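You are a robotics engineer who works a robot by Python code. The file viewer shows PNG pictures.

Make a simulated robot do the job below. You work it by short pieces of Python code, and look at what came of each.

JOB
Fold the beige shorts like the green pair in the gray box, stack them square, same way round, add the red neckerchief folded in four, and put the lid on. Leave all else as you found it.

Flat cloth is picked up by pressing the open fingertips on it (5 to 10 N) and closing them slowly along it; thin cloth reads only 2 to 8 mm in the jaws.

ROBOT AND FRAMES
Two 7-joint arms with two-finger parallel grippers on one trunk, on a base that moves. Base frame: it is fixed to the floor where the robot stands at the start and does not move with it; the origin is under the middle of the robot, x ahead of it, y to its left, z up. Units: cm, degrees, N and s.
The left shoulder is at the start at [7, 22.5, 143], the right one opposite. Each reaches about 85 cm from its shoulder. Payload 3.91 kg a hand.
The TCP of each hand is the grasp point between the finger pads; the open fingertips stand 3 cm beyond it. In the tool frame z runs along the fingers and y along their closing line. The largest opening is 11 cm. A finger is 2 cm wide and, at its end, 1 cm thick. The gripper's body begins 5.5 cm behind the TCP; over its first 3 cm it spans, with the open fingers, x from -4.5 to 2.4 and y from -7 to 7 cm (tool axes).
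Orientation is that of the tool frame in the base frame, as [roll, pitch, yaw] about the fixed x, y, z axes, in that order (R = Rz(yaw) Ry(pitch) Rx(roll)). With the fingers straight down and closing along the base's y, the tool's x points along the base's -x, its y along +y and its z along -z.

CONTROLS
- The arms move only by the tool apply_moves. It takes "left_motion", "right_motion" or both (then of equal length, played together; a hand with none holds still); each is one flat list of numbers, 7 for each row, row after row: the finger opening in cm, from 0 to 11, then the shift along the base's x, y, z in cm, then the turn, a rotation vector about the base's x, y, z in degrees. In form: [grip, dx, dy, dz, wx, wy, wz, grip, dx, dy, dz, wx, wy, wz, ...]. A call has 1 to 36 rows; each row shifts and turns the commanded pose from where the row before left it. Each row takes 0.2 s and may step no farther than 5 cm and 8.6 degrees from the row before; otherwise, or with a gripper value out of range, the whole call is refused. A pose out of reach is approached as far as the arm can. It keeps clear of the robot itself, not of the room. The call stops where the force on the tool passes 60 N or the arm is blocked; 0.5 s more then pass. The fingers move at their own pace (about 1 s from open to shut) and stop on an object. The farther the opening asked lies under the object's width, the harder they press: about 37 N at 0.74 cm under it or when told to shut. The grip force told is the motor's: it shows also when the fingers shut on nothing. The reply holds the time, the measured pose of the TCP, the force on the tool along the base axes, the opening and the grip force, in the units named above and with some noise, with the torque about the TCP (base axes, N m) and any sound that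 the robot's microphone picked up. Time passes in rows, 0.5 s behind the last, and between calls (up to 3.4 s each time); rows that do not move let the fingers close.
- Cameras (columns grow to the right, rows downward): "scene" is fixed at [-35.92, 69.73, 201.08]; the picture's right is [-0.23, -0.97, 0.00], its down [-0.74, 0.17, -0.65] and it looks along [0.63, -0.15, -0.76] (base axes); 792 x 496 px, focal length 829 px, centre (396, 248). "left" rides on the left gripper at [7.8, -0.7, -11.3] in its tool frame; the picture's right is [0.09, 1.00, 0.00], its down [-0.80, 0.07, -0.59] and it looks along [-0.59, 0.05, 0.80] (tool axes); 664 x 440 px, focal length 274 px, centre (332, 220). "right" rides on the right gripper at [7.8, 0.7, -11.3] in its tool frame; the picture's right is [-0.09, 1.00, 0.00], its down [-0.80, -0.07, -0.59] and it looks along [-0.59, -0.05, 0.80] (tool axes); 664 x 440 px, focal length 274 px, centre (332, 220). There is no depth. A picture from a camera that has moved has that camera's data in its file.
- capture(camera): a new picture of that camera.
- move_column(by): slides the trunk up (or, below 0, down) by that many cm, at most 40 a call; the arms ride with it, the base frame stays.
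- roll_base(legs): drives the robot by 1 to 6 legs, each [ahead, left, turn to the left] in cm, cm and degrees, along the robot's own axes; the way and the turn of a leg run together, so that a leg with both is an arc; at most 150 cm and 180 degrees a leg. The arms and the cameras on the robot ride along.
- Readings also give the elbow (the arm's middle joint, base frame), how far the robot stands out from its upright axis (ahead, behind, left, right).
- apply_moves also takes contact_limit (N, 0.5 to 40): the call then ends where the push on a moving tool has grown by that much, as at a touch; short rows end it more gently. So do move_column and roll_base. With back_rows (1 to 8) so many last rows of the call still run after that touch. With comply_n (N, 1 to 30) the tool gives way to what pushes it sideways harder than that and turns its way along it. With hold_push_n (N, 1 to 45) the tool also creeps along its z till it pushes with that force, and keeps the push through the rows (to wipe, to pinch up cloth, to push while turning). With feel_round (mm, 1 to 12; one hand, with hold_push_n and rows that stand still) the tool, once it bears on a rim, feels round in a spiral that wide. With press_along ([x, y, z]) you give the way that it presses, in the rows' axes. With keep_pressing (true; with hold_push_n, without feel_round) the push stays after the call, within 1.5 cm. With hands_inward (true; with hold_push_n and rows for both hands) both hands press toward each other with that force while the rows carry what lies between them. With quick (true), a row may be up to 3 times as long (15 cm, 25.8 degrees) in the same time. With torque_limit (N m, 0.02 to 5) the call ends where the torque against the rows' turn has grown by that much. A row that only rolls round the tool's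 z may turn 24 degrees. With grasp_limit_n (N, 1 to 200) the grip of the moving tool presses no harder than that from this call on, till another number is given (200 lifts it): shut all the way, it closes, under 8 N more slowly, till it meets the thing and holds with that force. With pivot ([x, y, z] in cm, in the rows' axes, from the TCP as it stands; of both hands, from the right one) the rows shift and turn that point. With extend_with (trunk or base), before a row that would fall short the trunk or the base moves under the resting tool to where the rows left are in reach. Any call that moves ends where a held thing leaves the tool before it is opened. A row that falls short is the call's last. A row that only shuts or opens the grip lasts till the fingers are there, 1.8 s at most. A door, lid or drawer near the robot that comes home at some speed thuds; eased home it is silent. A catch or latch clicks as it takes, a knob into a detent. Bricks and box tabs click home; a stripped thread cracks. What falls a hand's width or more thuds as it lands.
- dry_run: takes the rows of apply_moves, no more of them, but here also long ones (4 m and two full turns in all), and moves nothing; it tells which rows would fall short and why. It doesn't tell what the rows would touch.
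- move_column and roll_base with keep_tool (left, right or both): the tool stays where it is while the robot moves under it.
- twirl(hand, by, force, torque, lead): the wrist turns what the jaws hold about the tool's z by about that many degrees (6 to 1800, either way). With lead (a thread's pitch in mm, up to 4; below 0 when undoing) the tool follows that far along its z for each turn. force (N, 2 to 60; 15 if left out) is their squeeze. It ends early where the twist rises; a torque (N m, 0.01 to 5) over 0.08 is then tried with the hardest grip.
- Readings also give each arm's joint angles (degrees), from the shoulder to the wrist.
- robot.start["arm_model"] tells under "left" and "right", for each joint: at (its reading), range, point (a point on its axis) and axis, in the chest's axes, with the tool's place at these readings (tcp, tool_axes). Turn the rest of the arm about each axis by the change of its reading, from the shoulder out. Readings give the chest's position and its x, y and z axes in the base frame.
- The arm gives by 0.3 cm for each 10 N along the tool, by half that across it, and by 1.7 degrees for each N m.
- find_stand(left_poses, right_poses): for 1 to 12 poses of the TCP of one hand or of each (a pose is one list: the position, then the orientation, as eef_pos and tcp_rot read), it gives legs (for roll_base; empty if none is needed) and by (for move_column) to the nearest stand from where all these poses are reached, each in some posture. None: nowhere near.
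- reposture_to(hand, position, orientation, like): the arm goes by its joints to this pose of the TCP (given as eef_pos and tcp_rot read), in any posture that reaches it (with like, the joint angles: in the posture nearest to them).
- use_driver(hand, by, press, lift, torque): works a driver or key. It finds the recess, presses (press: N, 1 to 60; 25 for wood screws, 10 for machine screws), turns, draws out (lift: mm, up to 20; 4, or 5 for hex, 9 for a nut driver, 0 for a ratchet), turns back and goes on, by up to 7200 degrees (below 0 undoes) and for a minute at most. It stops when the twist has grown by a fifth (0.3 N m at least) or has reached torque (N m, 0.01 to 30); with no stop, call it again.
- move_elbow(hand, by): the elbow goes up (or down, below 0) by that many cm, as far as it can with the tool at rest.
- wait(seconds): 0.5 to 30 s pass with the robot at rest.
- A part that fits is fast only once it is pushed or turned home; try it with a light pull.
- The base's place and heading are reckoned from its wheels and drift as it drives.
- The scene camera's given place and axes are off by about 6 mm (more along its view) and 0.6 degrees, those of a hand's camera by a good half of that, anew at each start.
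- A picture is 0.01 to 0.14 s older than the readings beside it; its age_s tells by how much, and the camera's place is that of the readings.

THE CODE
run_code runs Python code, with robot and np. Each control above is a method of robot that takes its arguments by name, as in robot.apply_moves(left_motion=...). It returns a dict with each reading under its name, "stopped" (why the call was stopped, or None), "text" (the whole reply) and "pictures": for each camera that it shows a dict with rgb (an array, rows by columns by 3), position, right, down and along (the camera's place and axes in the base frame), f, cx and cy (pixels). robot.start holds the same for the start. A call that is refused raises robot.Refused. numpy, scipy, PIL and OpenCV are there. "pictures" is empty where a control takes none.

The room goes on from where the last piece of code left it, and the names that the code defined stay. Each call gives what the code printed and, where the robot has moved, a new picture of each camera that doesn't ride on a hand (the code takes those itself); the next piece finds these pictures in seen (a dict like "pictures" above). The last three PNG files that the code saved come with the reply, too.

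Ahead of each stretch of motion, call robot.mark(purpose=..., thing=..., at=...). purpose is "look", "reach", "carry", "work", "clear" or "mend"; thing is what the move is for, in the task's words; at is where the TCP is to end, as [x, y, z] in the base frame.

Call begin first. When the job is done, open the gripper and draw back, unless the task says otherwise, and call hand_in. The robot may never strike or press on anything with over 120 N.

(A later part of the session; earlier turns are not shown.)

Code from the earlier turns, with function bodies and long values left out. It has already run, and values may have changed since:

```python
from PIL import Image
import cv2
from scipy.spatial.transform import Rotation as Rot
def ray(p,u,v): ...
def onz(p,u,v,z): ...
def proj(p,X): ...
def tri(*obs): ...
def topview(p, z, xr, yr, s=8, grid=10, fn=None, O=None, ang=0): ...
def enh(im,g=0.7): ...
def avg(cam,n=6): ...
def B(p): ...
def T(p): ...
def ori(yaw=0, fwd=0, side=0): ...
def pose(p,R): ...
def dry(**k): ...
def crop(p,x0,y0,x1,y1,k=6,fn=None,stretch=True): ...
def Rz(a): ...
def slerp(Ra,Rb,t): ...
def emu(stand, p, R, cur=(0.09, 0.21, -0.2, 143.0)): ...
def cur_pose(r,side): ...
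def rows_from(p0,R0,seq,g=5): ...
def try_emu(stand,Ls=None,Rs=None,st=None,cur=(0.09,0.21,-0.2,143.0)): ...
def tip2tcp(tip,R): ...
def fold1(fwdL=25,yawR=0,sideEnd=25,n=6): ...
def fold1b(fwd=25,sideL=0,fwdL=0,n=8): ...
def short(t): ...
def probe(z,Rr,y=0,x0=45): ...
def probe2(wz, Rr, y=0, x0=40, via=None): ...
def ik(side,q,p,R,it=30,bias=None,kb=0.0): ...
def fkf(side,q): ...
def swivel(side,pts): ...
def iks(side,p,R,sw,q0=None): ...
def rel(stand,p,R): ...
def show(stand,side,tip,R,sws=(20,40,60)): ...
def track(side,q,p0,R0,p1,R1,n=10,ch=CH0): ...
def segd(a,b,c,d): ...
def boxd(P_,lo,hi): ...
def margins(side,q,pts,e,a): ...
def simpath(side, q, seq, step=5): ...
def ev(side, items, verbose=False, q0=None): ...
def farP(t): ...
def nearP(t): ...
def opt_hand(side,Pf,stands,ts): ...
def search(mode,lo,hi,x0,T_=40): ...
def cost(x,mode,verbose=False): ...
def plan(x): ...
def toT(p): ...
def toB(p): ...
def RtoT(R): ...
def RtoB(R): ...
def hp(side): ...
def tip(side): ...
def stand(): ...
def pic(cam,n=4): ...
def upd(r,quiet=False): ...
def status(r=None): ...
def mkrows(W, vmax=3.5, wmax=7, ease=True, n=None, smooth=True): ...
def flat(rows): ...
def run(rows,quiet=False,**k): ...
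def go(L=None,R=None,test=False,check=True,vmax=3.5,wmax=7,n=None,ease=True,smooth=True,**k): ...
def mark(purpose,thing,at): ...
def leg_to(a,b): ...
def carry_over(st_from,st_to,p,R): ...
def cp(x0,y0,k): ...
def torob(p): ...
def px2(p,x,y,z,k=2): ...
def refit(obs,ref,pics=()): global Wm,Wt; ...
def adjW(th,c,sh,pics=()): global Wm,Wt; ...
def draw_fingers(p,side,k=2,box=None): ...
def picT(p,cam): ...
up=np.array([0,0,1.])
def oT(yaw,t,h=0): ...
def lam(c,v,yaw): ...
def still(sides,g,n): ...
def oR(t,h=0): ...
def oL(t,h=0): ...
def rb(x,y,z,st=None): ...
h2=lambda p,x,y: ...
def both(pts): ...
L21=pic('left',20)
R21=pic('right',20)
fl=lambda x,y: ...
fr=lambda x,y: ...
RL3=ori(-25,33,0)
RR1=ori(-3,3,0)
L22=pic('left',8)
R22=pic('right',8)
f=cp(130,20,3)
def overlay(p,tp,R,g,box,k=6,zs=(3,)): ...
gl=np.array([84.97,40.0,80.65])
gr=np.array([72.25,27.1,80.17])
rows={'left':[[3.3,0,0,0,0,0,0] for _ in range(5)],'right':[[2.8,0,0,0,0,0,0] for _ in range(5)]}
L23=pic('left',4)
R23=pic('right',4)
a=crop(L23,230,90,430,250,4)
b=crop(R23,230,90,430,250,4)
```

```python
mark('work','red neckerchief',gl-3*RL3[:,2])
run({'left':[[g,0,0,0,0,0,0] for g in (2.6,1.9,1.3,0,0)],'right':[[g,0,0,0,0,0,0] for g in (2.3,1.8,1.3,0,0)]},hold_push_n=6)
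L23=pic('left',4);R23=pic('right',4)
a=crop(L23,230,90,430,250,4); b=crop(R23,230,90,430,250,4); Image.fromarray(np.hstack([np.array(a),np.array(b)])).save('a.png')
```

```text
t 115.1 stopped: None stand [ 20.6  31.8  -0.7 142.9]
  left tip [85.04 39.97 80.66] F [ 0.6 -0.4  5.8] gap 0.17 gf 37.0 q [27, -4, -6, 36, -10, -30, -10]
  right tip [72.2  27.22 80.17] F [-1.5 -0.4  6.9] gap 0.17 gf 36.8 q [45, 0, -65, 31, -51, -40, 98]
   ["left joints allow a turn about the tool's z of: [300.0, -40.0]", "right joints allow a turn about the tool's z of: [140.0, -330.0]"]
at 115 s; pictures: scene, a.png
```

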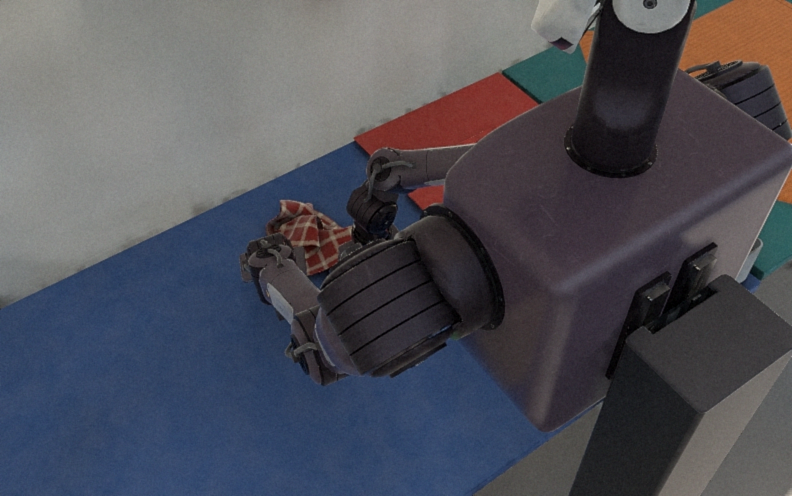

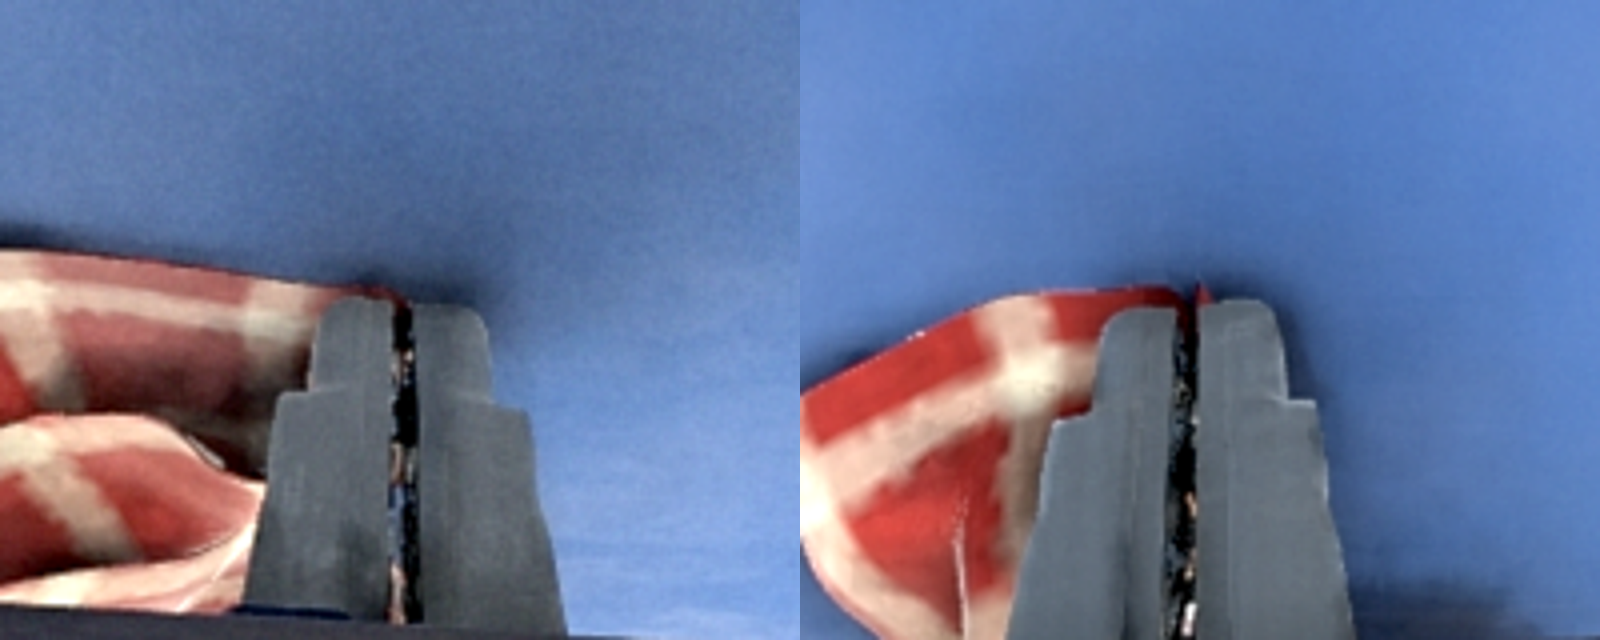

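```python
def Ry_(t): return Rot.from_euler('y',-t,degrees=True).as_matrix()
def nL(t,b=45,yaw=90): return Ry_(t)@ori(yaw,-b,0)
def nR(t): return oT(90,t)
for b,t2 in ((60,70),(45,70),(30,70),(45,55)):
  Lw=[((80,44,95),slerp(hp('left')[1],nL(35,b),.45),0),((73,49,112),nL(40,b),0),((72,55,132),nL(t2,b),0)]
  Rw=[((72,22,95),slerp(hp('right')[1],nR(35),.45),0),((73,15,112),nR(45),0),((72,9,132),nR(70),0)]
  print(b,t2); go(Lw,Rw,test=True,vmax=3,wmax=8)
```

```text
60 70
DRY 23 rows: every row is in reach
45 70
DRY 23 rows: every row is in reach
30 70
DRY 23 rows: every row is in reach
45 55
DRY 23 rows: left hand would fall short: row 20, 21, 22 (row 20: joint 5, 7 at its end (1 is at the shoulder); short by 1.2 cm and 0.0 degrees; another posture of the arm reaches the last pose; with extend_with the robot looks for a place from which the rows are in reach)
at 115 s; pictures: scene
```

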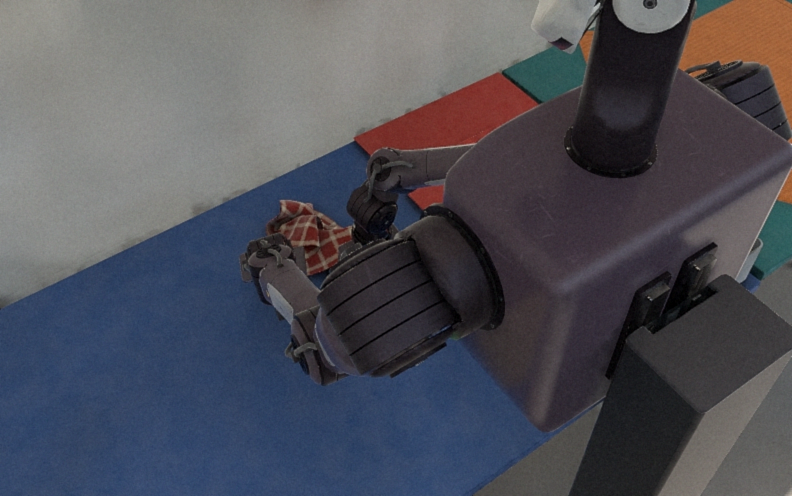

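```python
mark('work','red neckerchief',(72,50,123))
Lw=[((80,44,96),slerp(hp('left')[1],nL(40,50),.45),0),((74,49,122),nL(60,50),0)]
Rw=[((73,23,96),slerp(hp('right')[1],nR(40),.45),0),((74,18,122),nR(58),0)]
go(Lw,Rw,vmax=3,wmax=8)
L24=pic('left');R24=pic('right');S24=pic('scene')
crop(L24,0,0,664,440,2,'a.png',False); crop(R24,0,0,664,440,2,'b.png',False); crop(S24,150,0,550,330,3,'c.png')
```

```text
t 121.2 stopped: None stand [ 20.6  31.8  -0.7 142.8]
  left tip [ 73.93  48.97 121.81] F [0.7 1.4 0.8] gap 0.19 gf 36.9 q [2, 40, 11, 113, -64, 4, 159]
  right tip [ 74.04  17.93 121.74] F [ 0.5  2.2 -2.1] gap 0.17 gf 36.9 q [101, 44, -106, 129, -69, -57, 79]
   ["left joints allow a turn about the tool's z of: [350.0, -20.0]", "right joints allow a turn about the tool's z of: [310.0, -270.0]"]
at 121 s; pictures: scene, a.png, b.png, c.png
```

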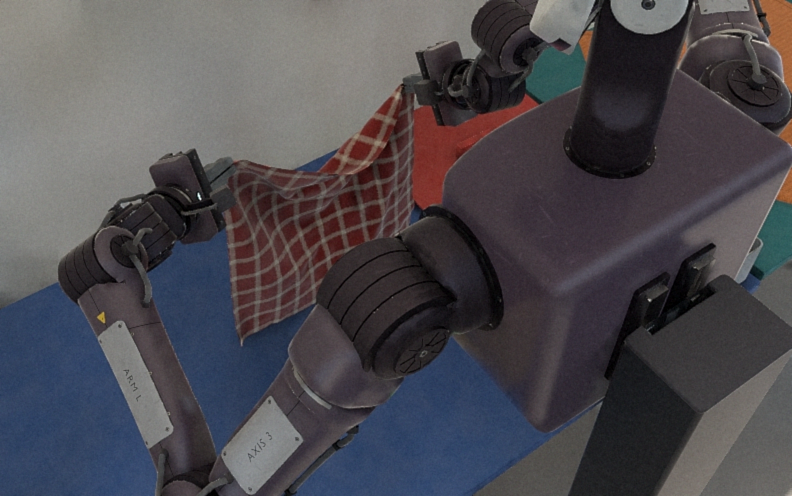

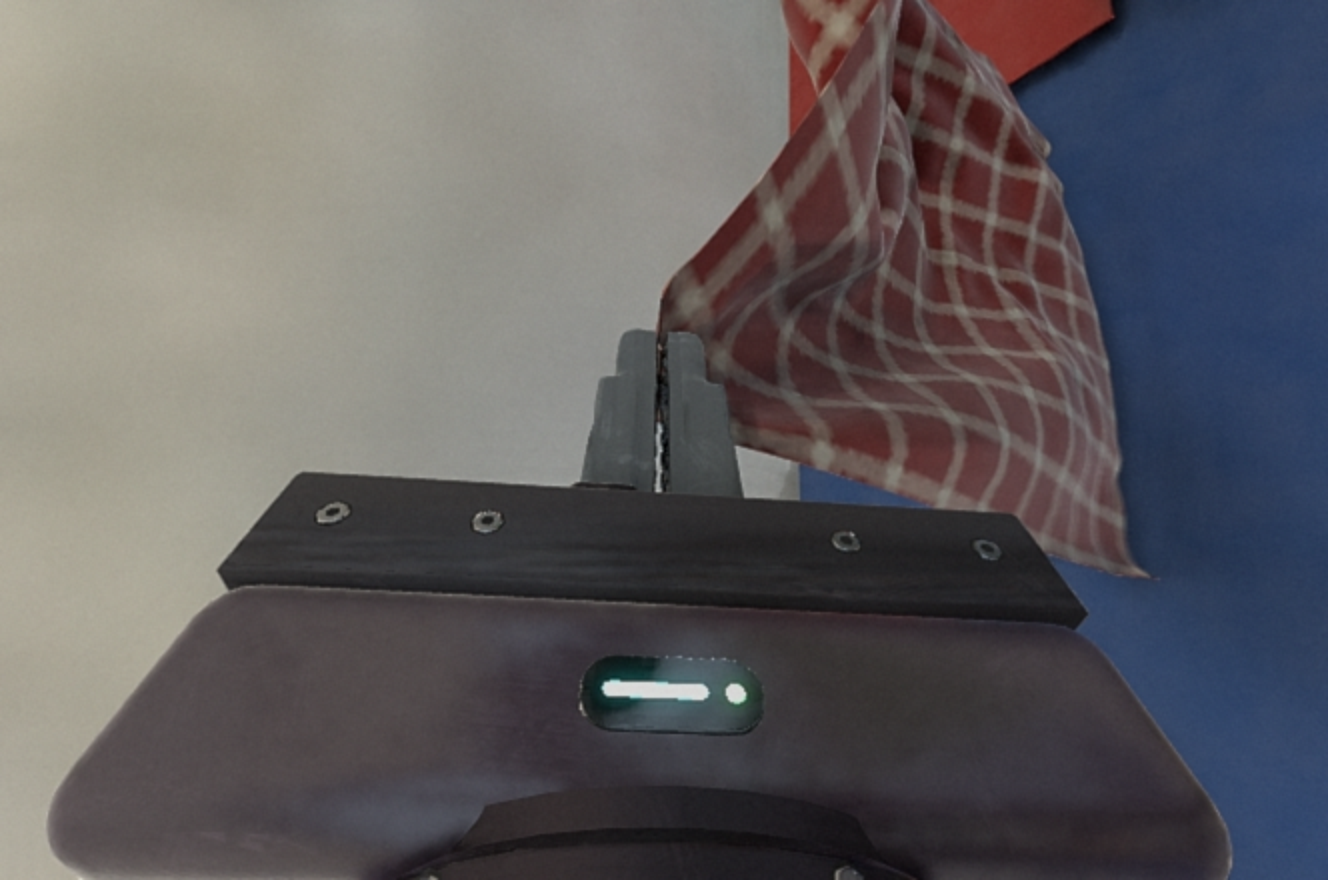

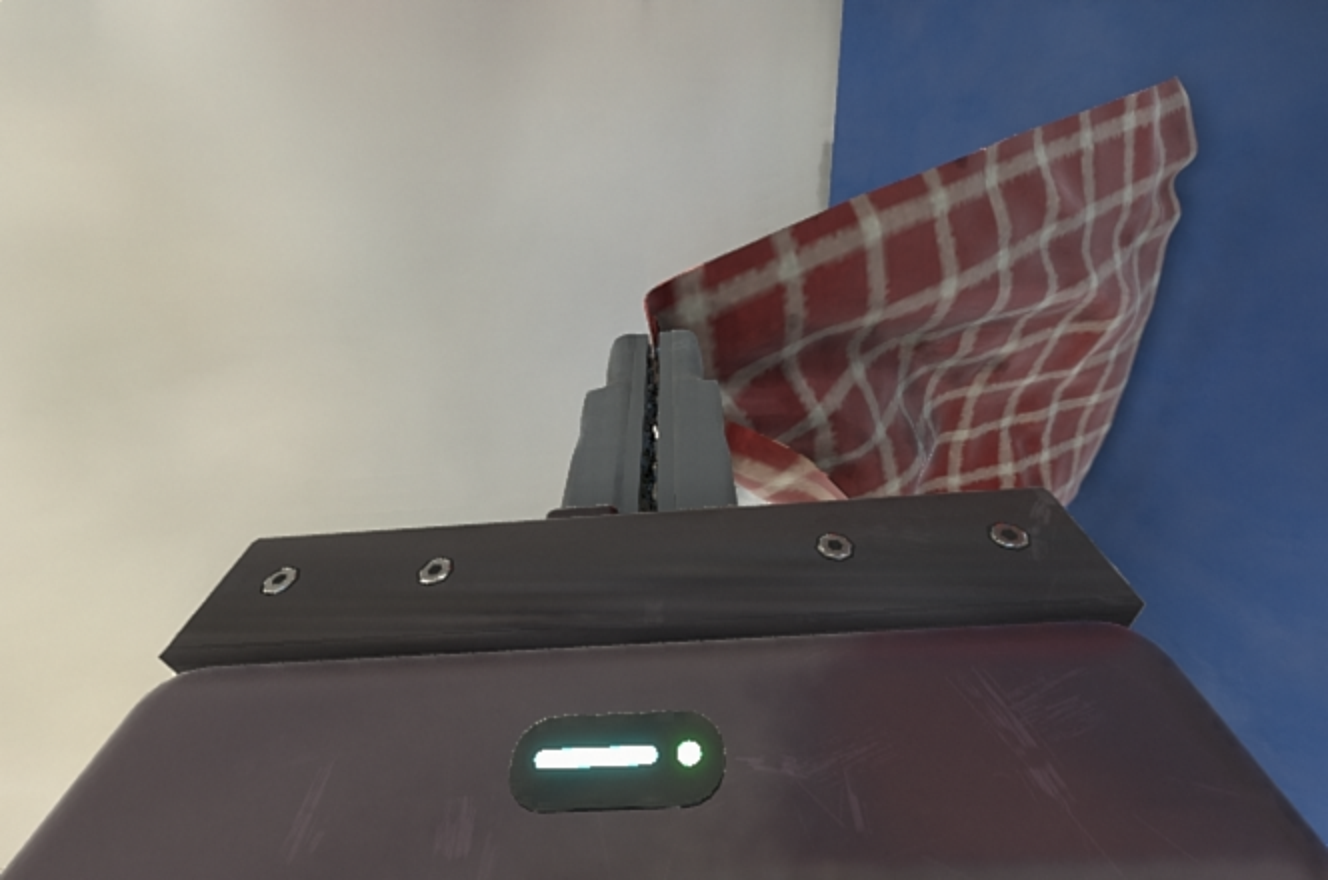

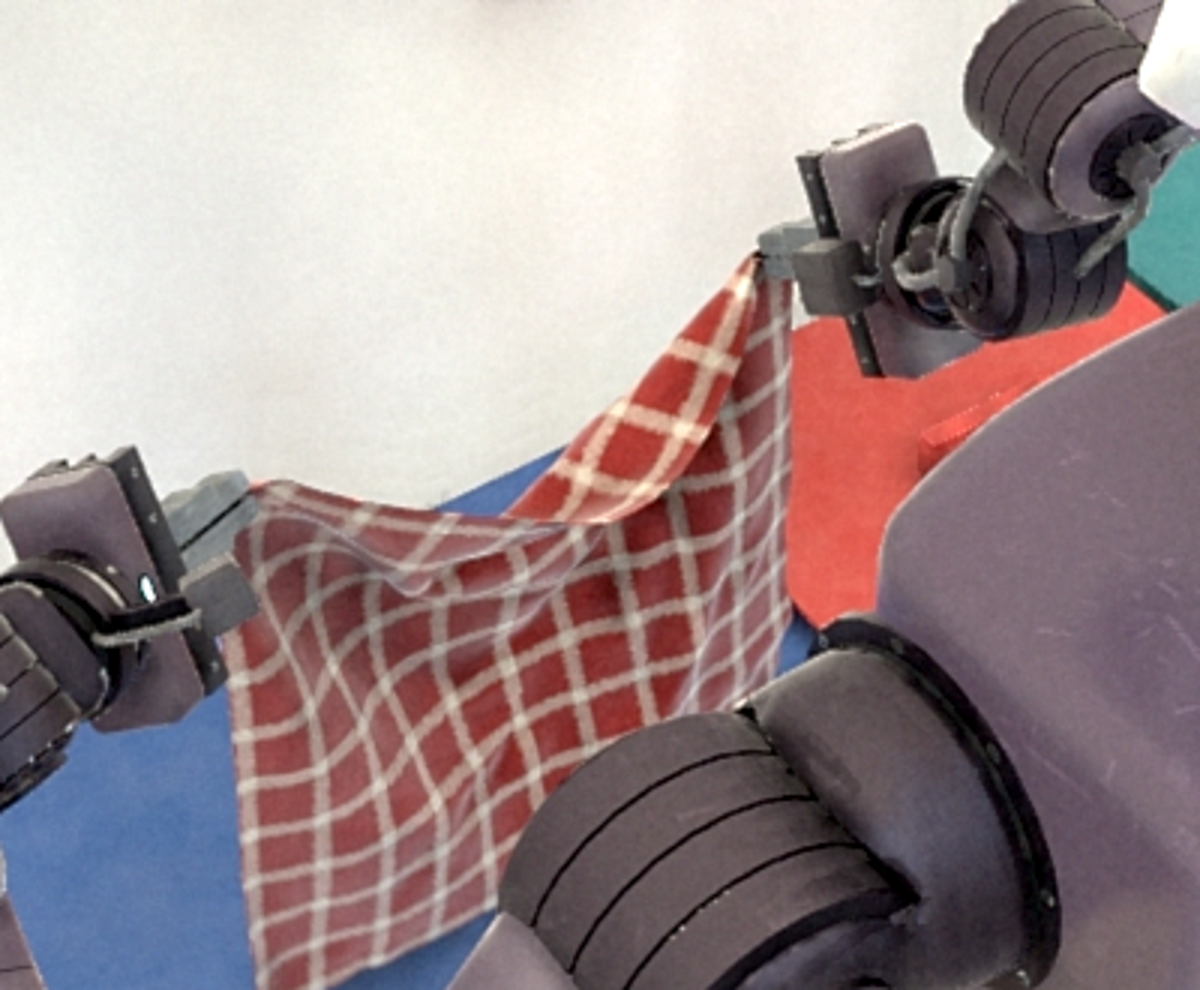

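```python
crop(S24,215,70,435,360,4,'c.png')
print('BL',tri(h2(L24,1158,577),(S24,242.5,345.5)))
print('BR',tri(h2(L24,1047,143),h2(R24,1177,76)))
crop(R24,310,25,610,260,5,'b.png'); crop(L24,320,0,600,300,4,'a.png')
```

```text
BL (array([73.81, 53.22, 81.76]), [0.21, 0.21])
BR (array([78.41, 15.02, 79.51]), [0.87, 0.87])
at 121 s; pictures: c.png, b.png, a.png
```

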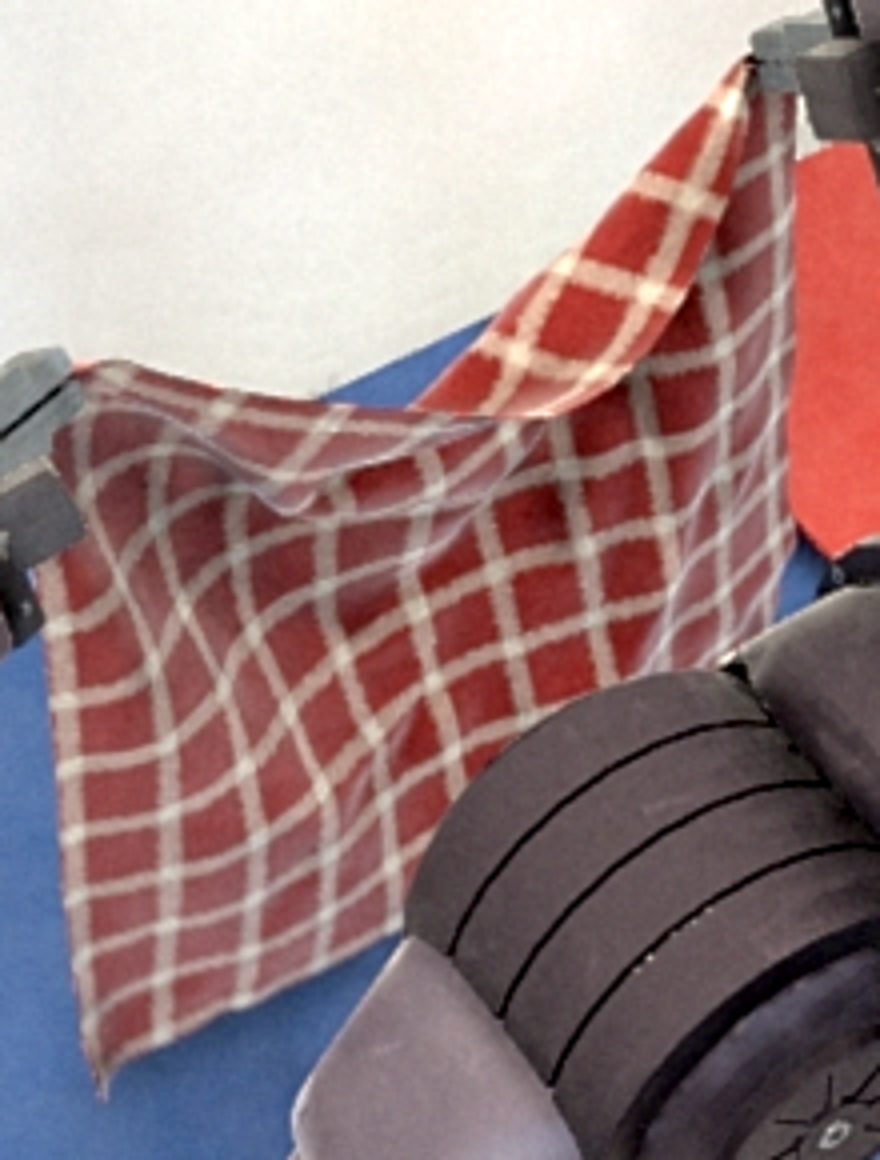

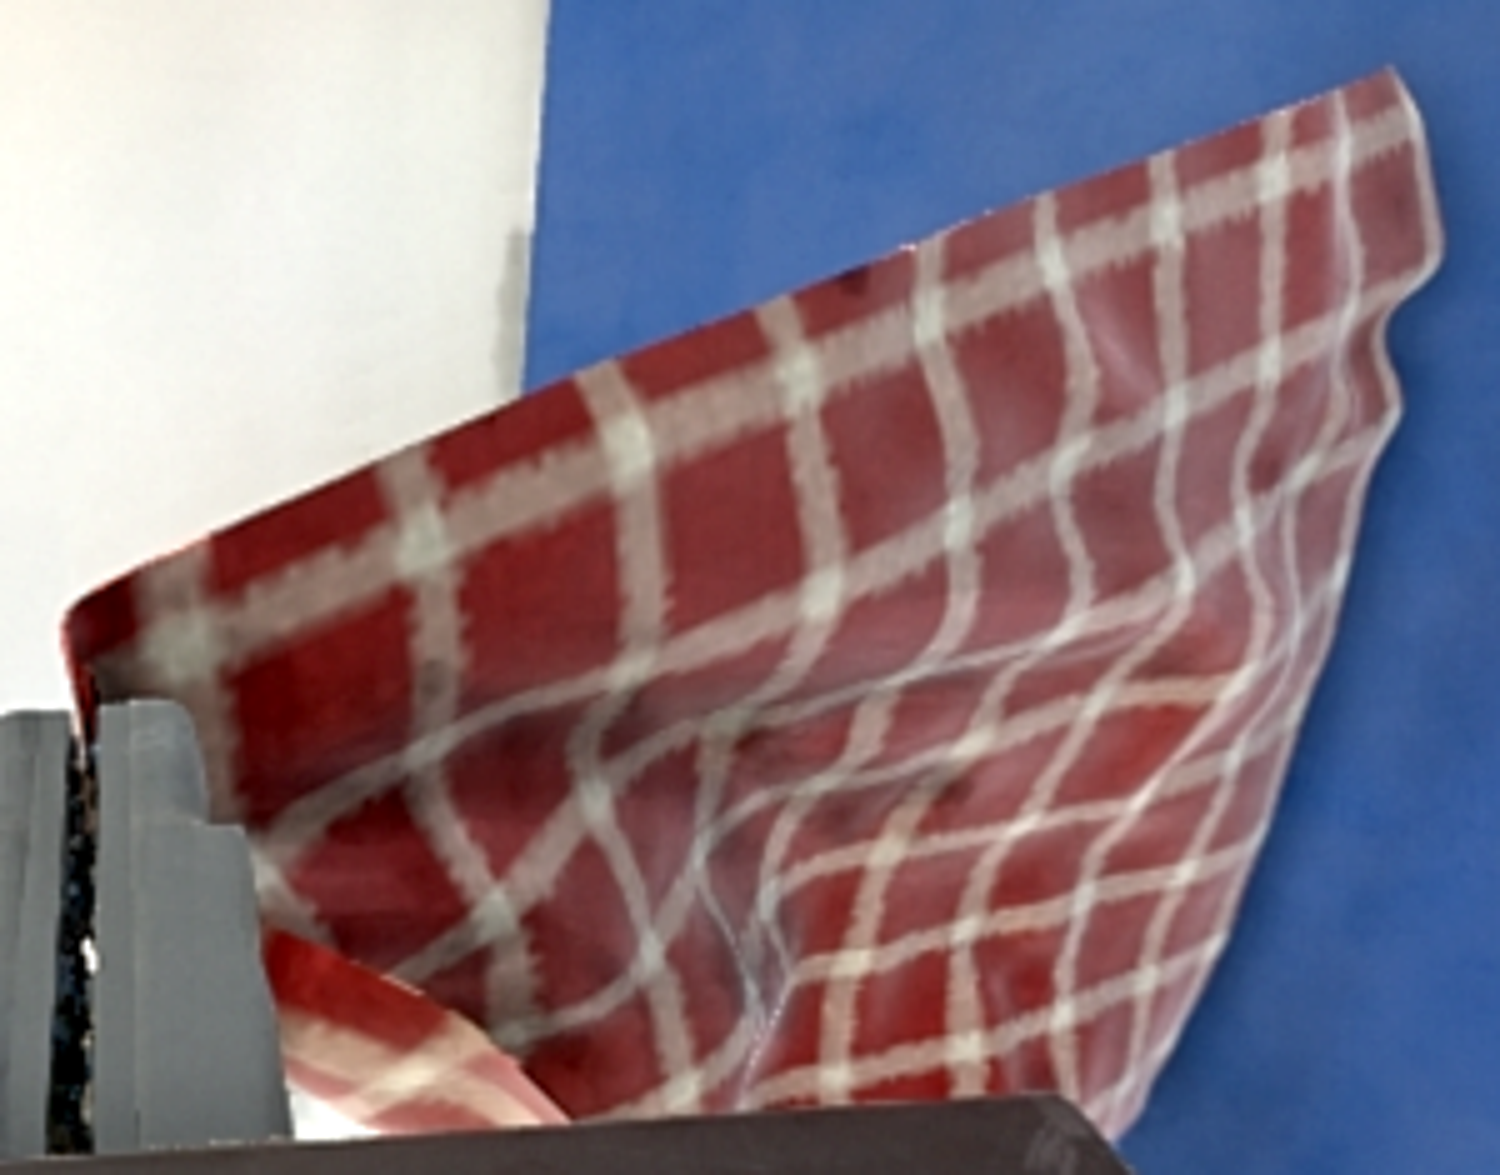

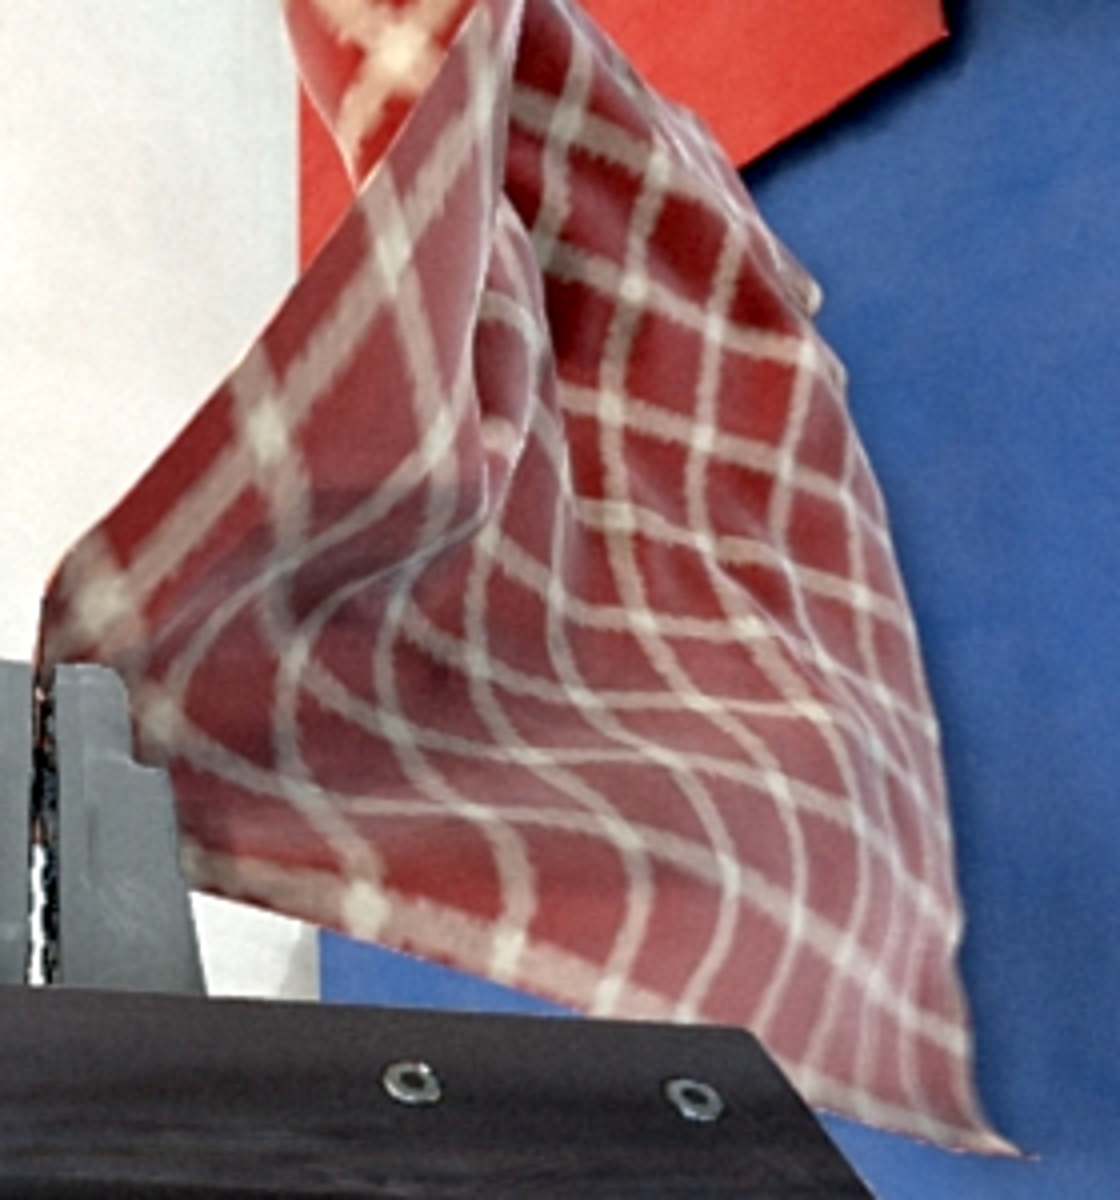

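```python
VC=35.5; HS=18.1
def nb(pts,hs=None):
    hs=hs or HS
    return [((u,VC+hs,z+0.8),nL(t,54),0) for u,z,t in pts],[((u,VC-hs,z),nR(t),0) for u,z,t in pts]
go(*nb([(73,123,60),(58,110,38),(44.5,97.5,10),(54,92,0),(64.5,82,-8)]),test=True,vmax=3)
mark('work','red neckerchief',(70,53,125))
go(*nb([(73,123,60)]),vmax=1.5)
L25=pic('left');R25=pic('right');S25=pic('scene')
crop(L25,0,0,664,440,2,'a.png',False); crop(R25,0,0,664,440,2,'b.png',False); crop(S25,150,30,550,370,3,'c.png')
```

```text
DRY 25 rows: every row is in reach
t 125.0 stopped: None stand [ 20.6  31.8  -0.7 142.8]
  left tip [ 72.95  53.61 123.85] F [ 0.8 -0.3  1.4] gap 0.19 gf 36.8 q [2, 45, 18, 108, -69, 14, 159]
  right tip [ 72.99  17.38 123.02] F [ 0.4  1.8 -0.9] gap 0.17 gf 36.5 q [102, 46, -106, 133, -71, -58, 80]
   ["left joints allow a turn about the tool's z of: [360.0, -10.0]", "right joints allow a turn about the tool's z of: [310.0, -280.0]"]
at 125 s; pictures: scene, a.png, b.png, c.png
```

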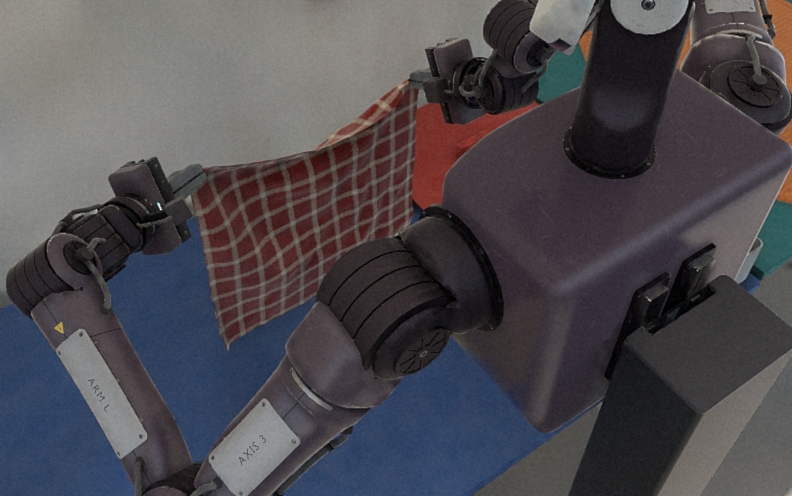

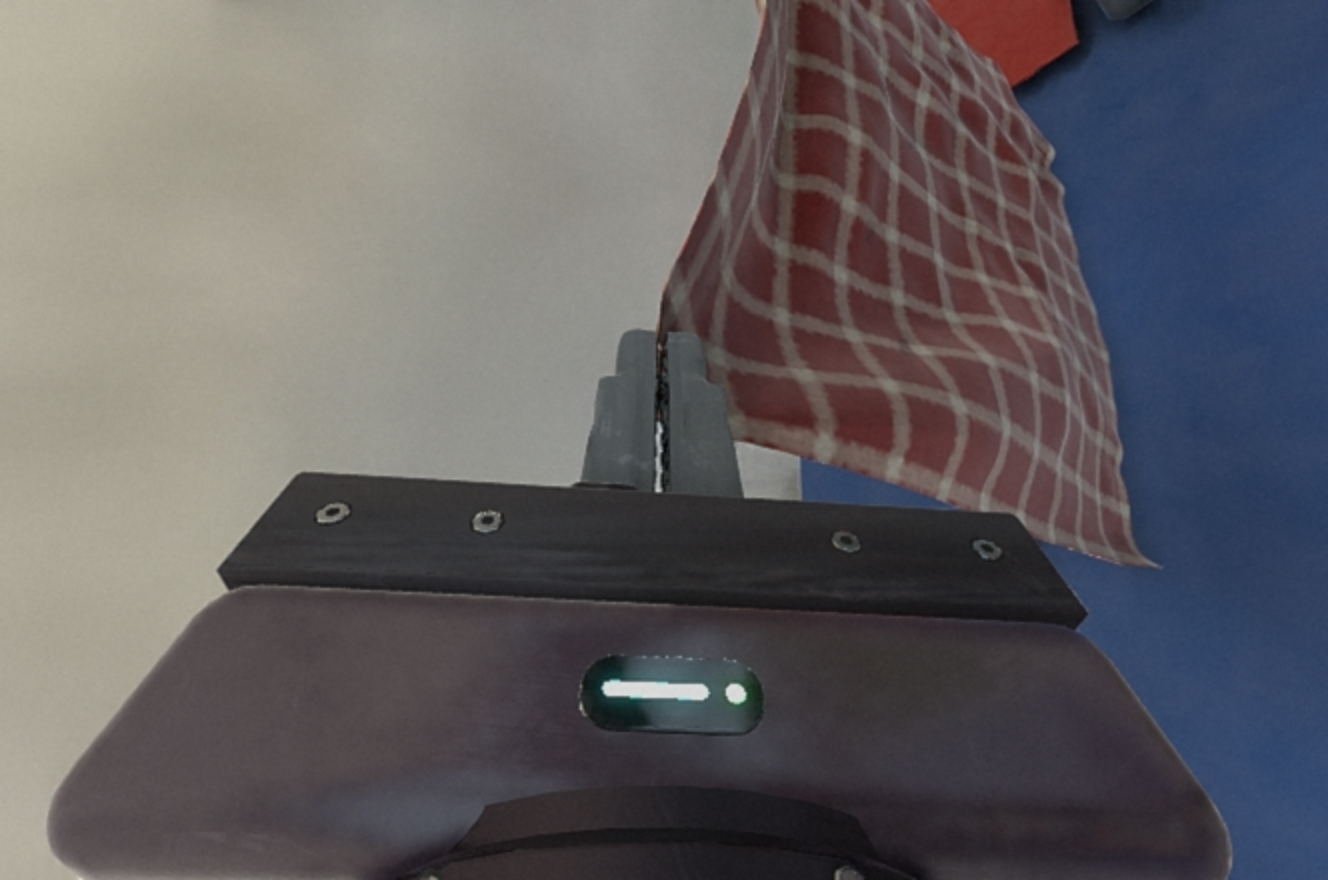

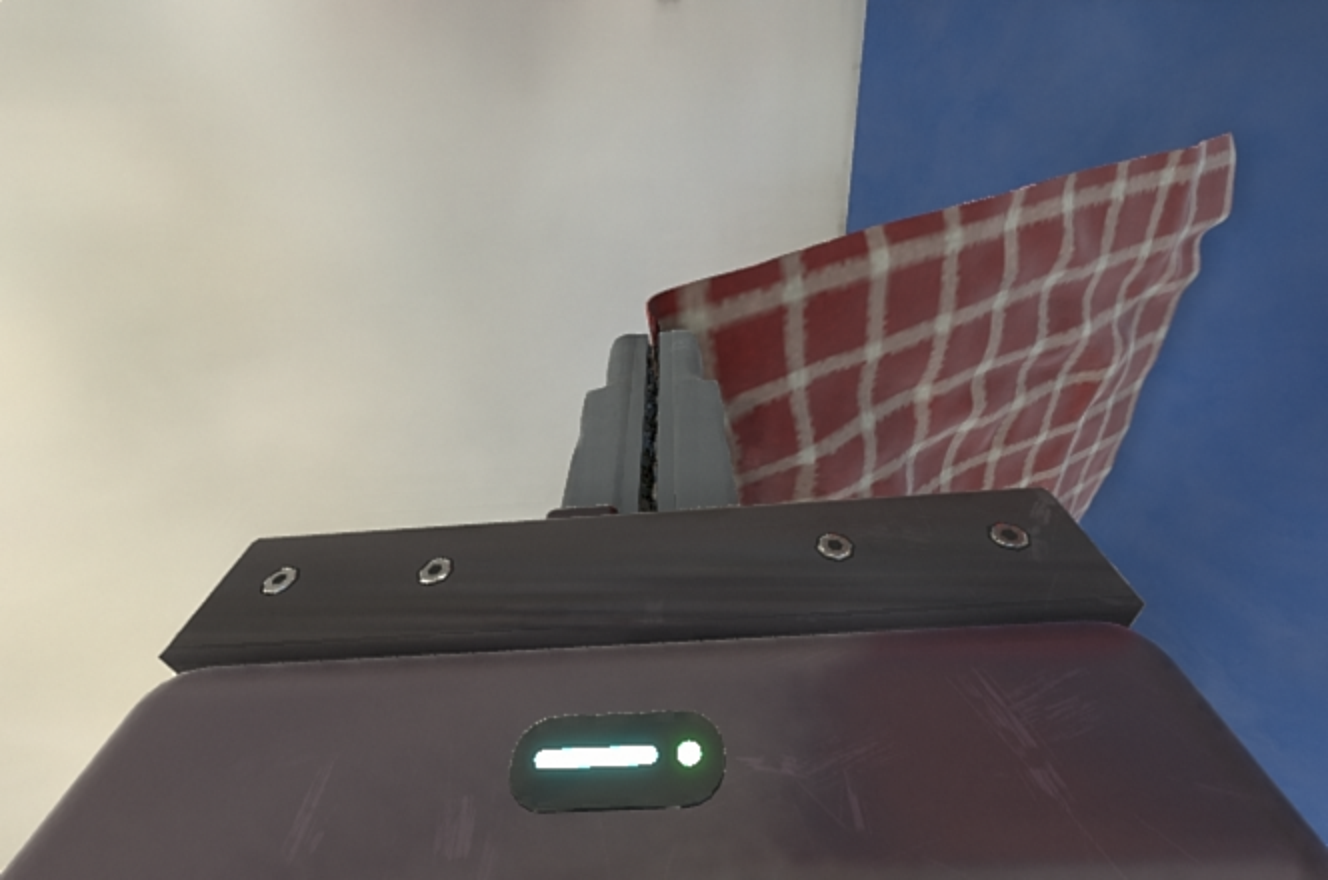

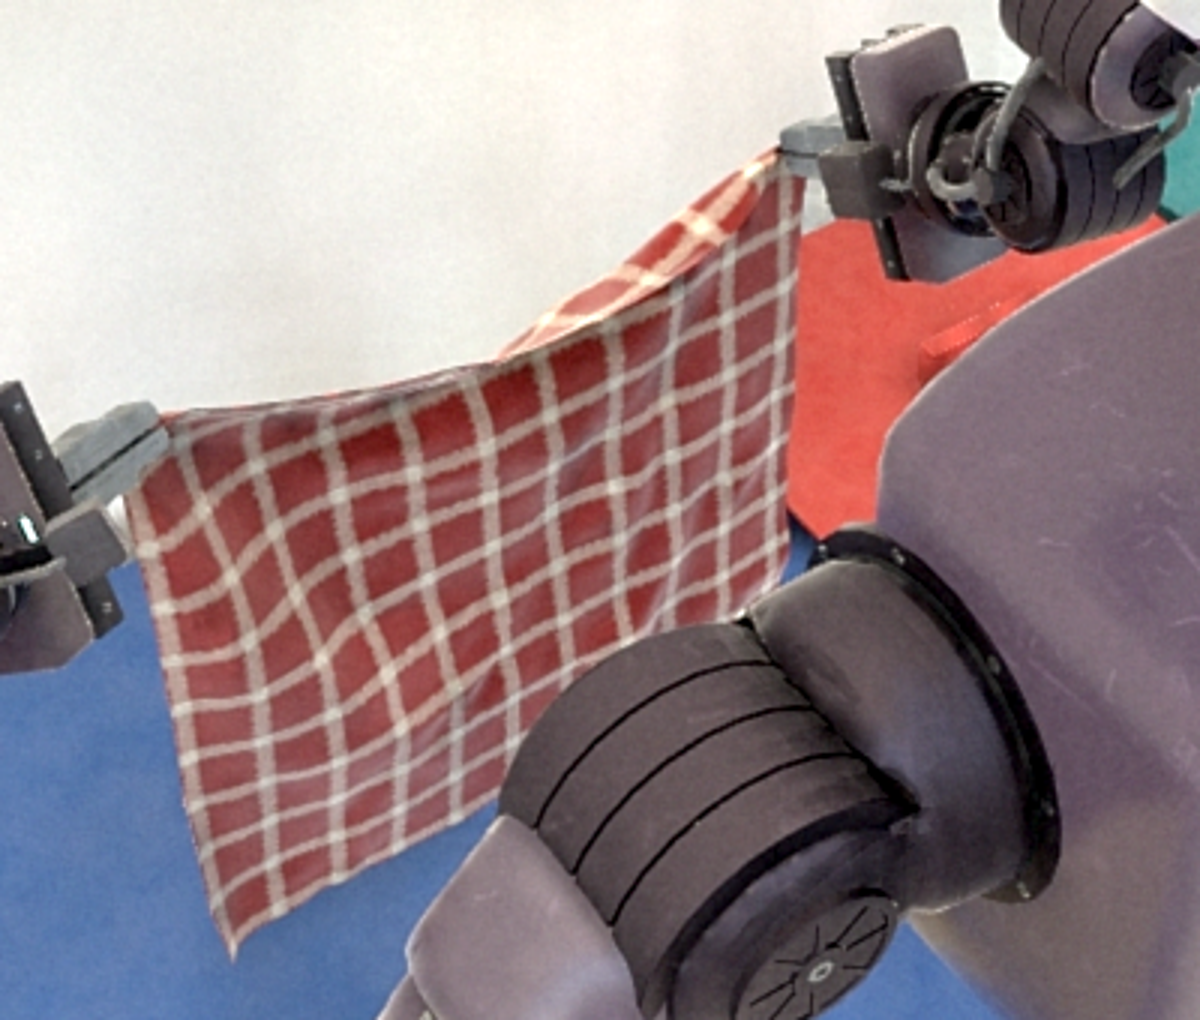

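```python
HS=18.45
mark('work','red neckerchief',(44.5,54,100))
go(*nb([(68,119.5,54),(58,110.5,38),(44.5,98,10)]),vmax=2.5)
L26=pic('left');R26=pic('right');S26=pic('scene')
crop(L26,0,0,664,440,2,'a.png',False); crop(R26,0,0,664,440,2,'b.png',False)
Image.fromarray(enh(np.hstack([topview(L26,80.2,(35,80),(8,62),s=12,grid=5),topview(R26,80.2,(35,80),(8,62),s=12,grid=5),topview(S26,80.2,(35,80),(8,62),s=12,grid=5)]))).save('c.png')
```

```text
t 129.2 stopped: None stand [ 20.6  31.8  -0.7 142.9]
  left tip [44.48 53.96 98.82] F [ 0.5  1.2 -0.2] gap 0.17 gf 37.2 q [-46, 46, 20, 111, -71, 15, 163]
  right tip [44.42 17.14 97.99] F [-0.4  0.6  1.1] gap 0.17 gf 37.0 q [80, 36, -126, 136, -64, -45, 93]
   ["left joints allow a turn about the tool's z of: [350.0, -10.0]", "right joints allow a turn about the tool's z of: [80.0, -270.0]"]
at 129 s; pictures: scene, a.png, b.png, c.png
```

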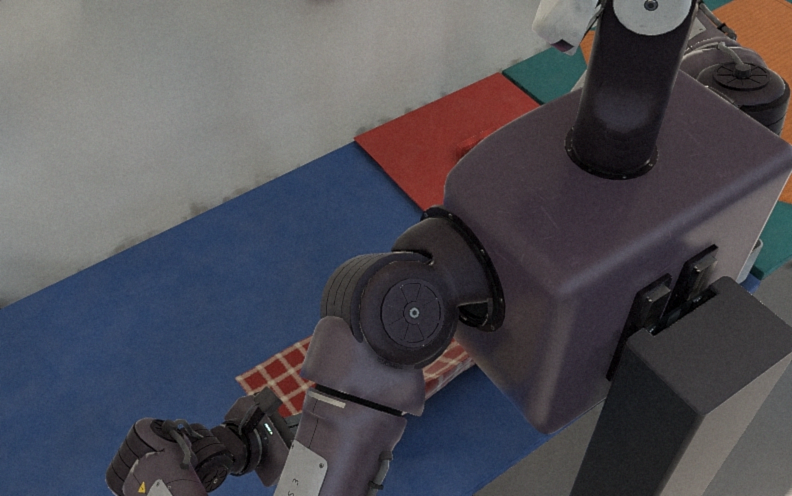

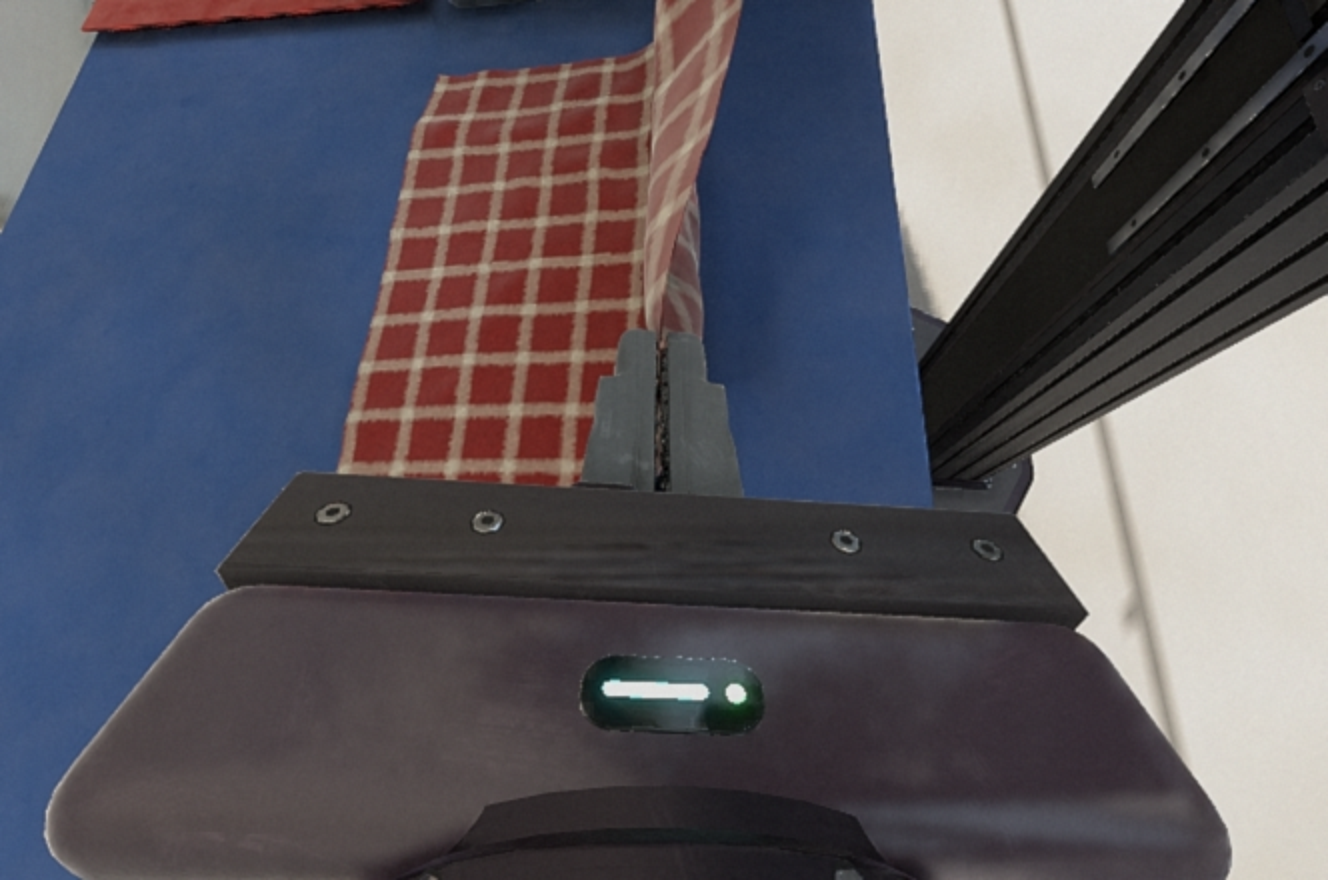

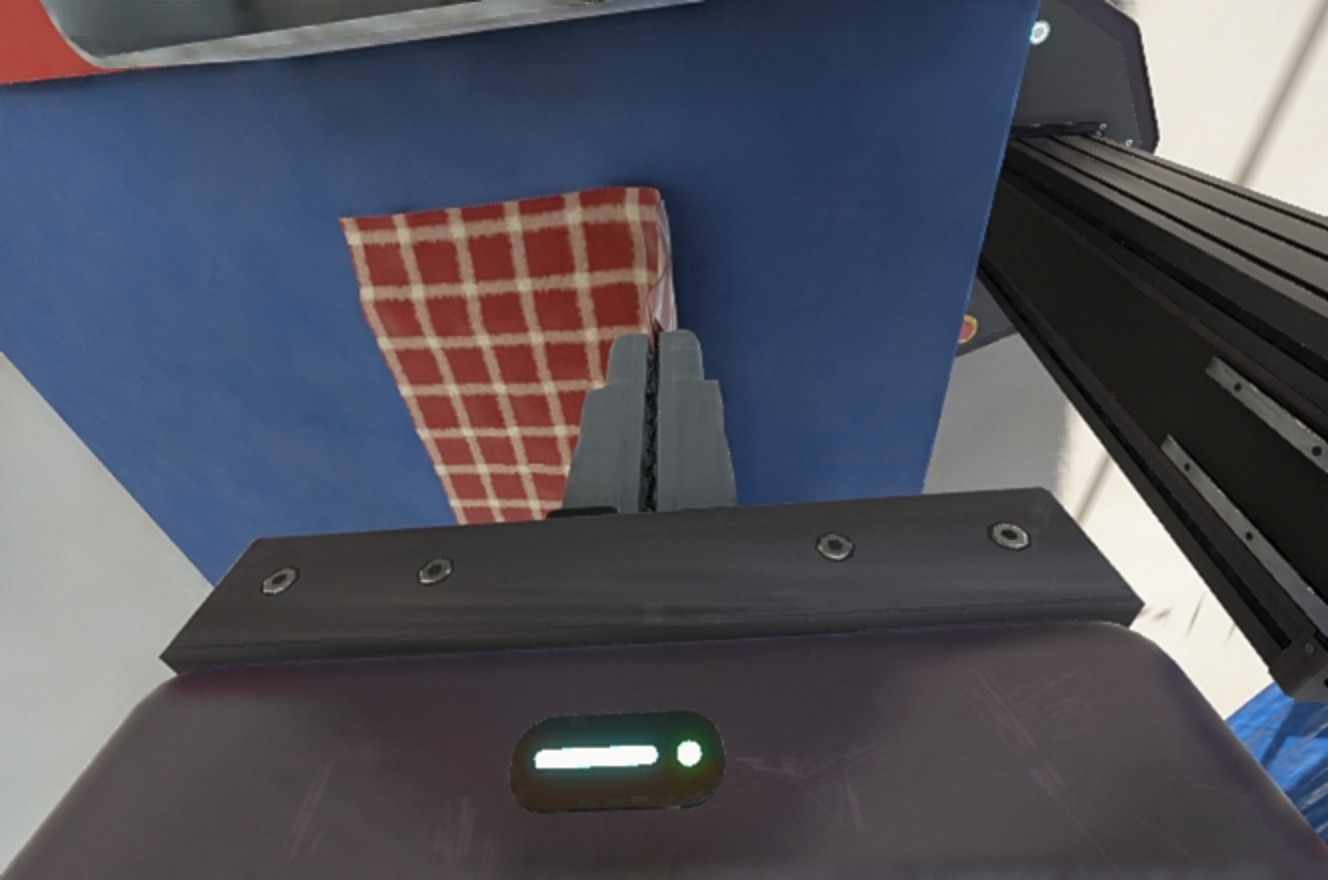

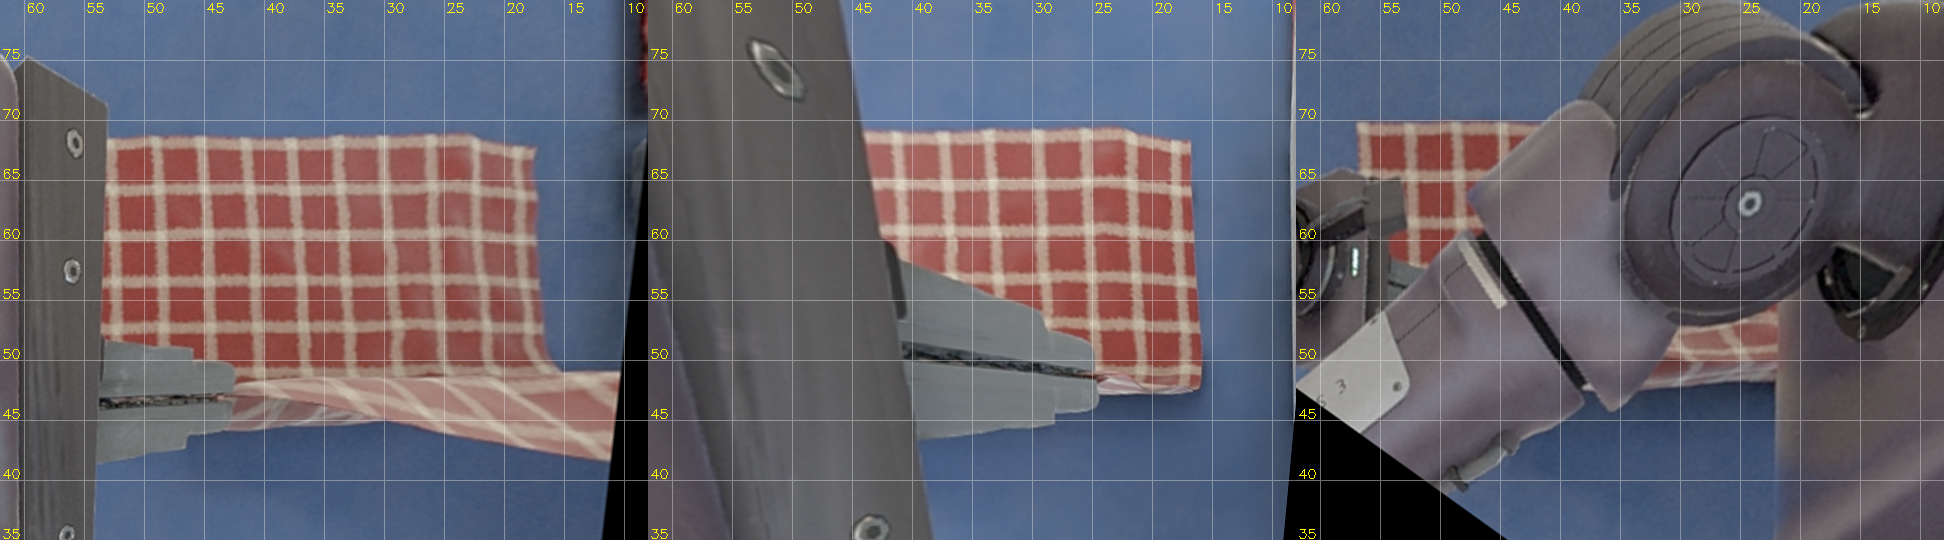

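```python
print(status())
print(stand())
for s in ('left','right'):
    print(s, tip(s))
pl=pic('left',1); pr=pic('right',1); ps=pic('scene',1)
from PIL import Image
im=Image.new('RGB',(1328,440+496))
im.paste(Image.fromarray(pl['rgb']),(0,0)); im.paste(Image.fromarray(pr['rgb']),(664,0)); im.paste(Image.fromarray(ps['rgb']),(0,440))
im.save('st.png')
```

```text
t 129.2 stopped: None stand [ 20.6  31.8  -0.7 142.9]
  left tip [44.48 53.96 98.82] F [ 0.5  1.2 -0.2] gap 0.17 gf 37.2 q [-46, 46, 20, 111, -71, 15, 163]
  right tip [44.42 17.14 97.99] F [-0.4  0.6  1.1] gap 0.17 gf 37.0 q [80, 36, -126, 136, -64, -45, 93]
   ["left joints allow a turn about the tool's z of: [350.0, -10.0]", "right joints allow a turn about the tool's z of: [80.0, -270.0]"]
None
(np.float64(20.627509440554075), np.float64(31.798582237030445), np.float64(-0.6673837185436644), 142.87)
left [44.48055916 53.95752921 98.82030407]
right [44.41937219 17.1426319  97.98741318]
at 130 s; pictures: st.png
```

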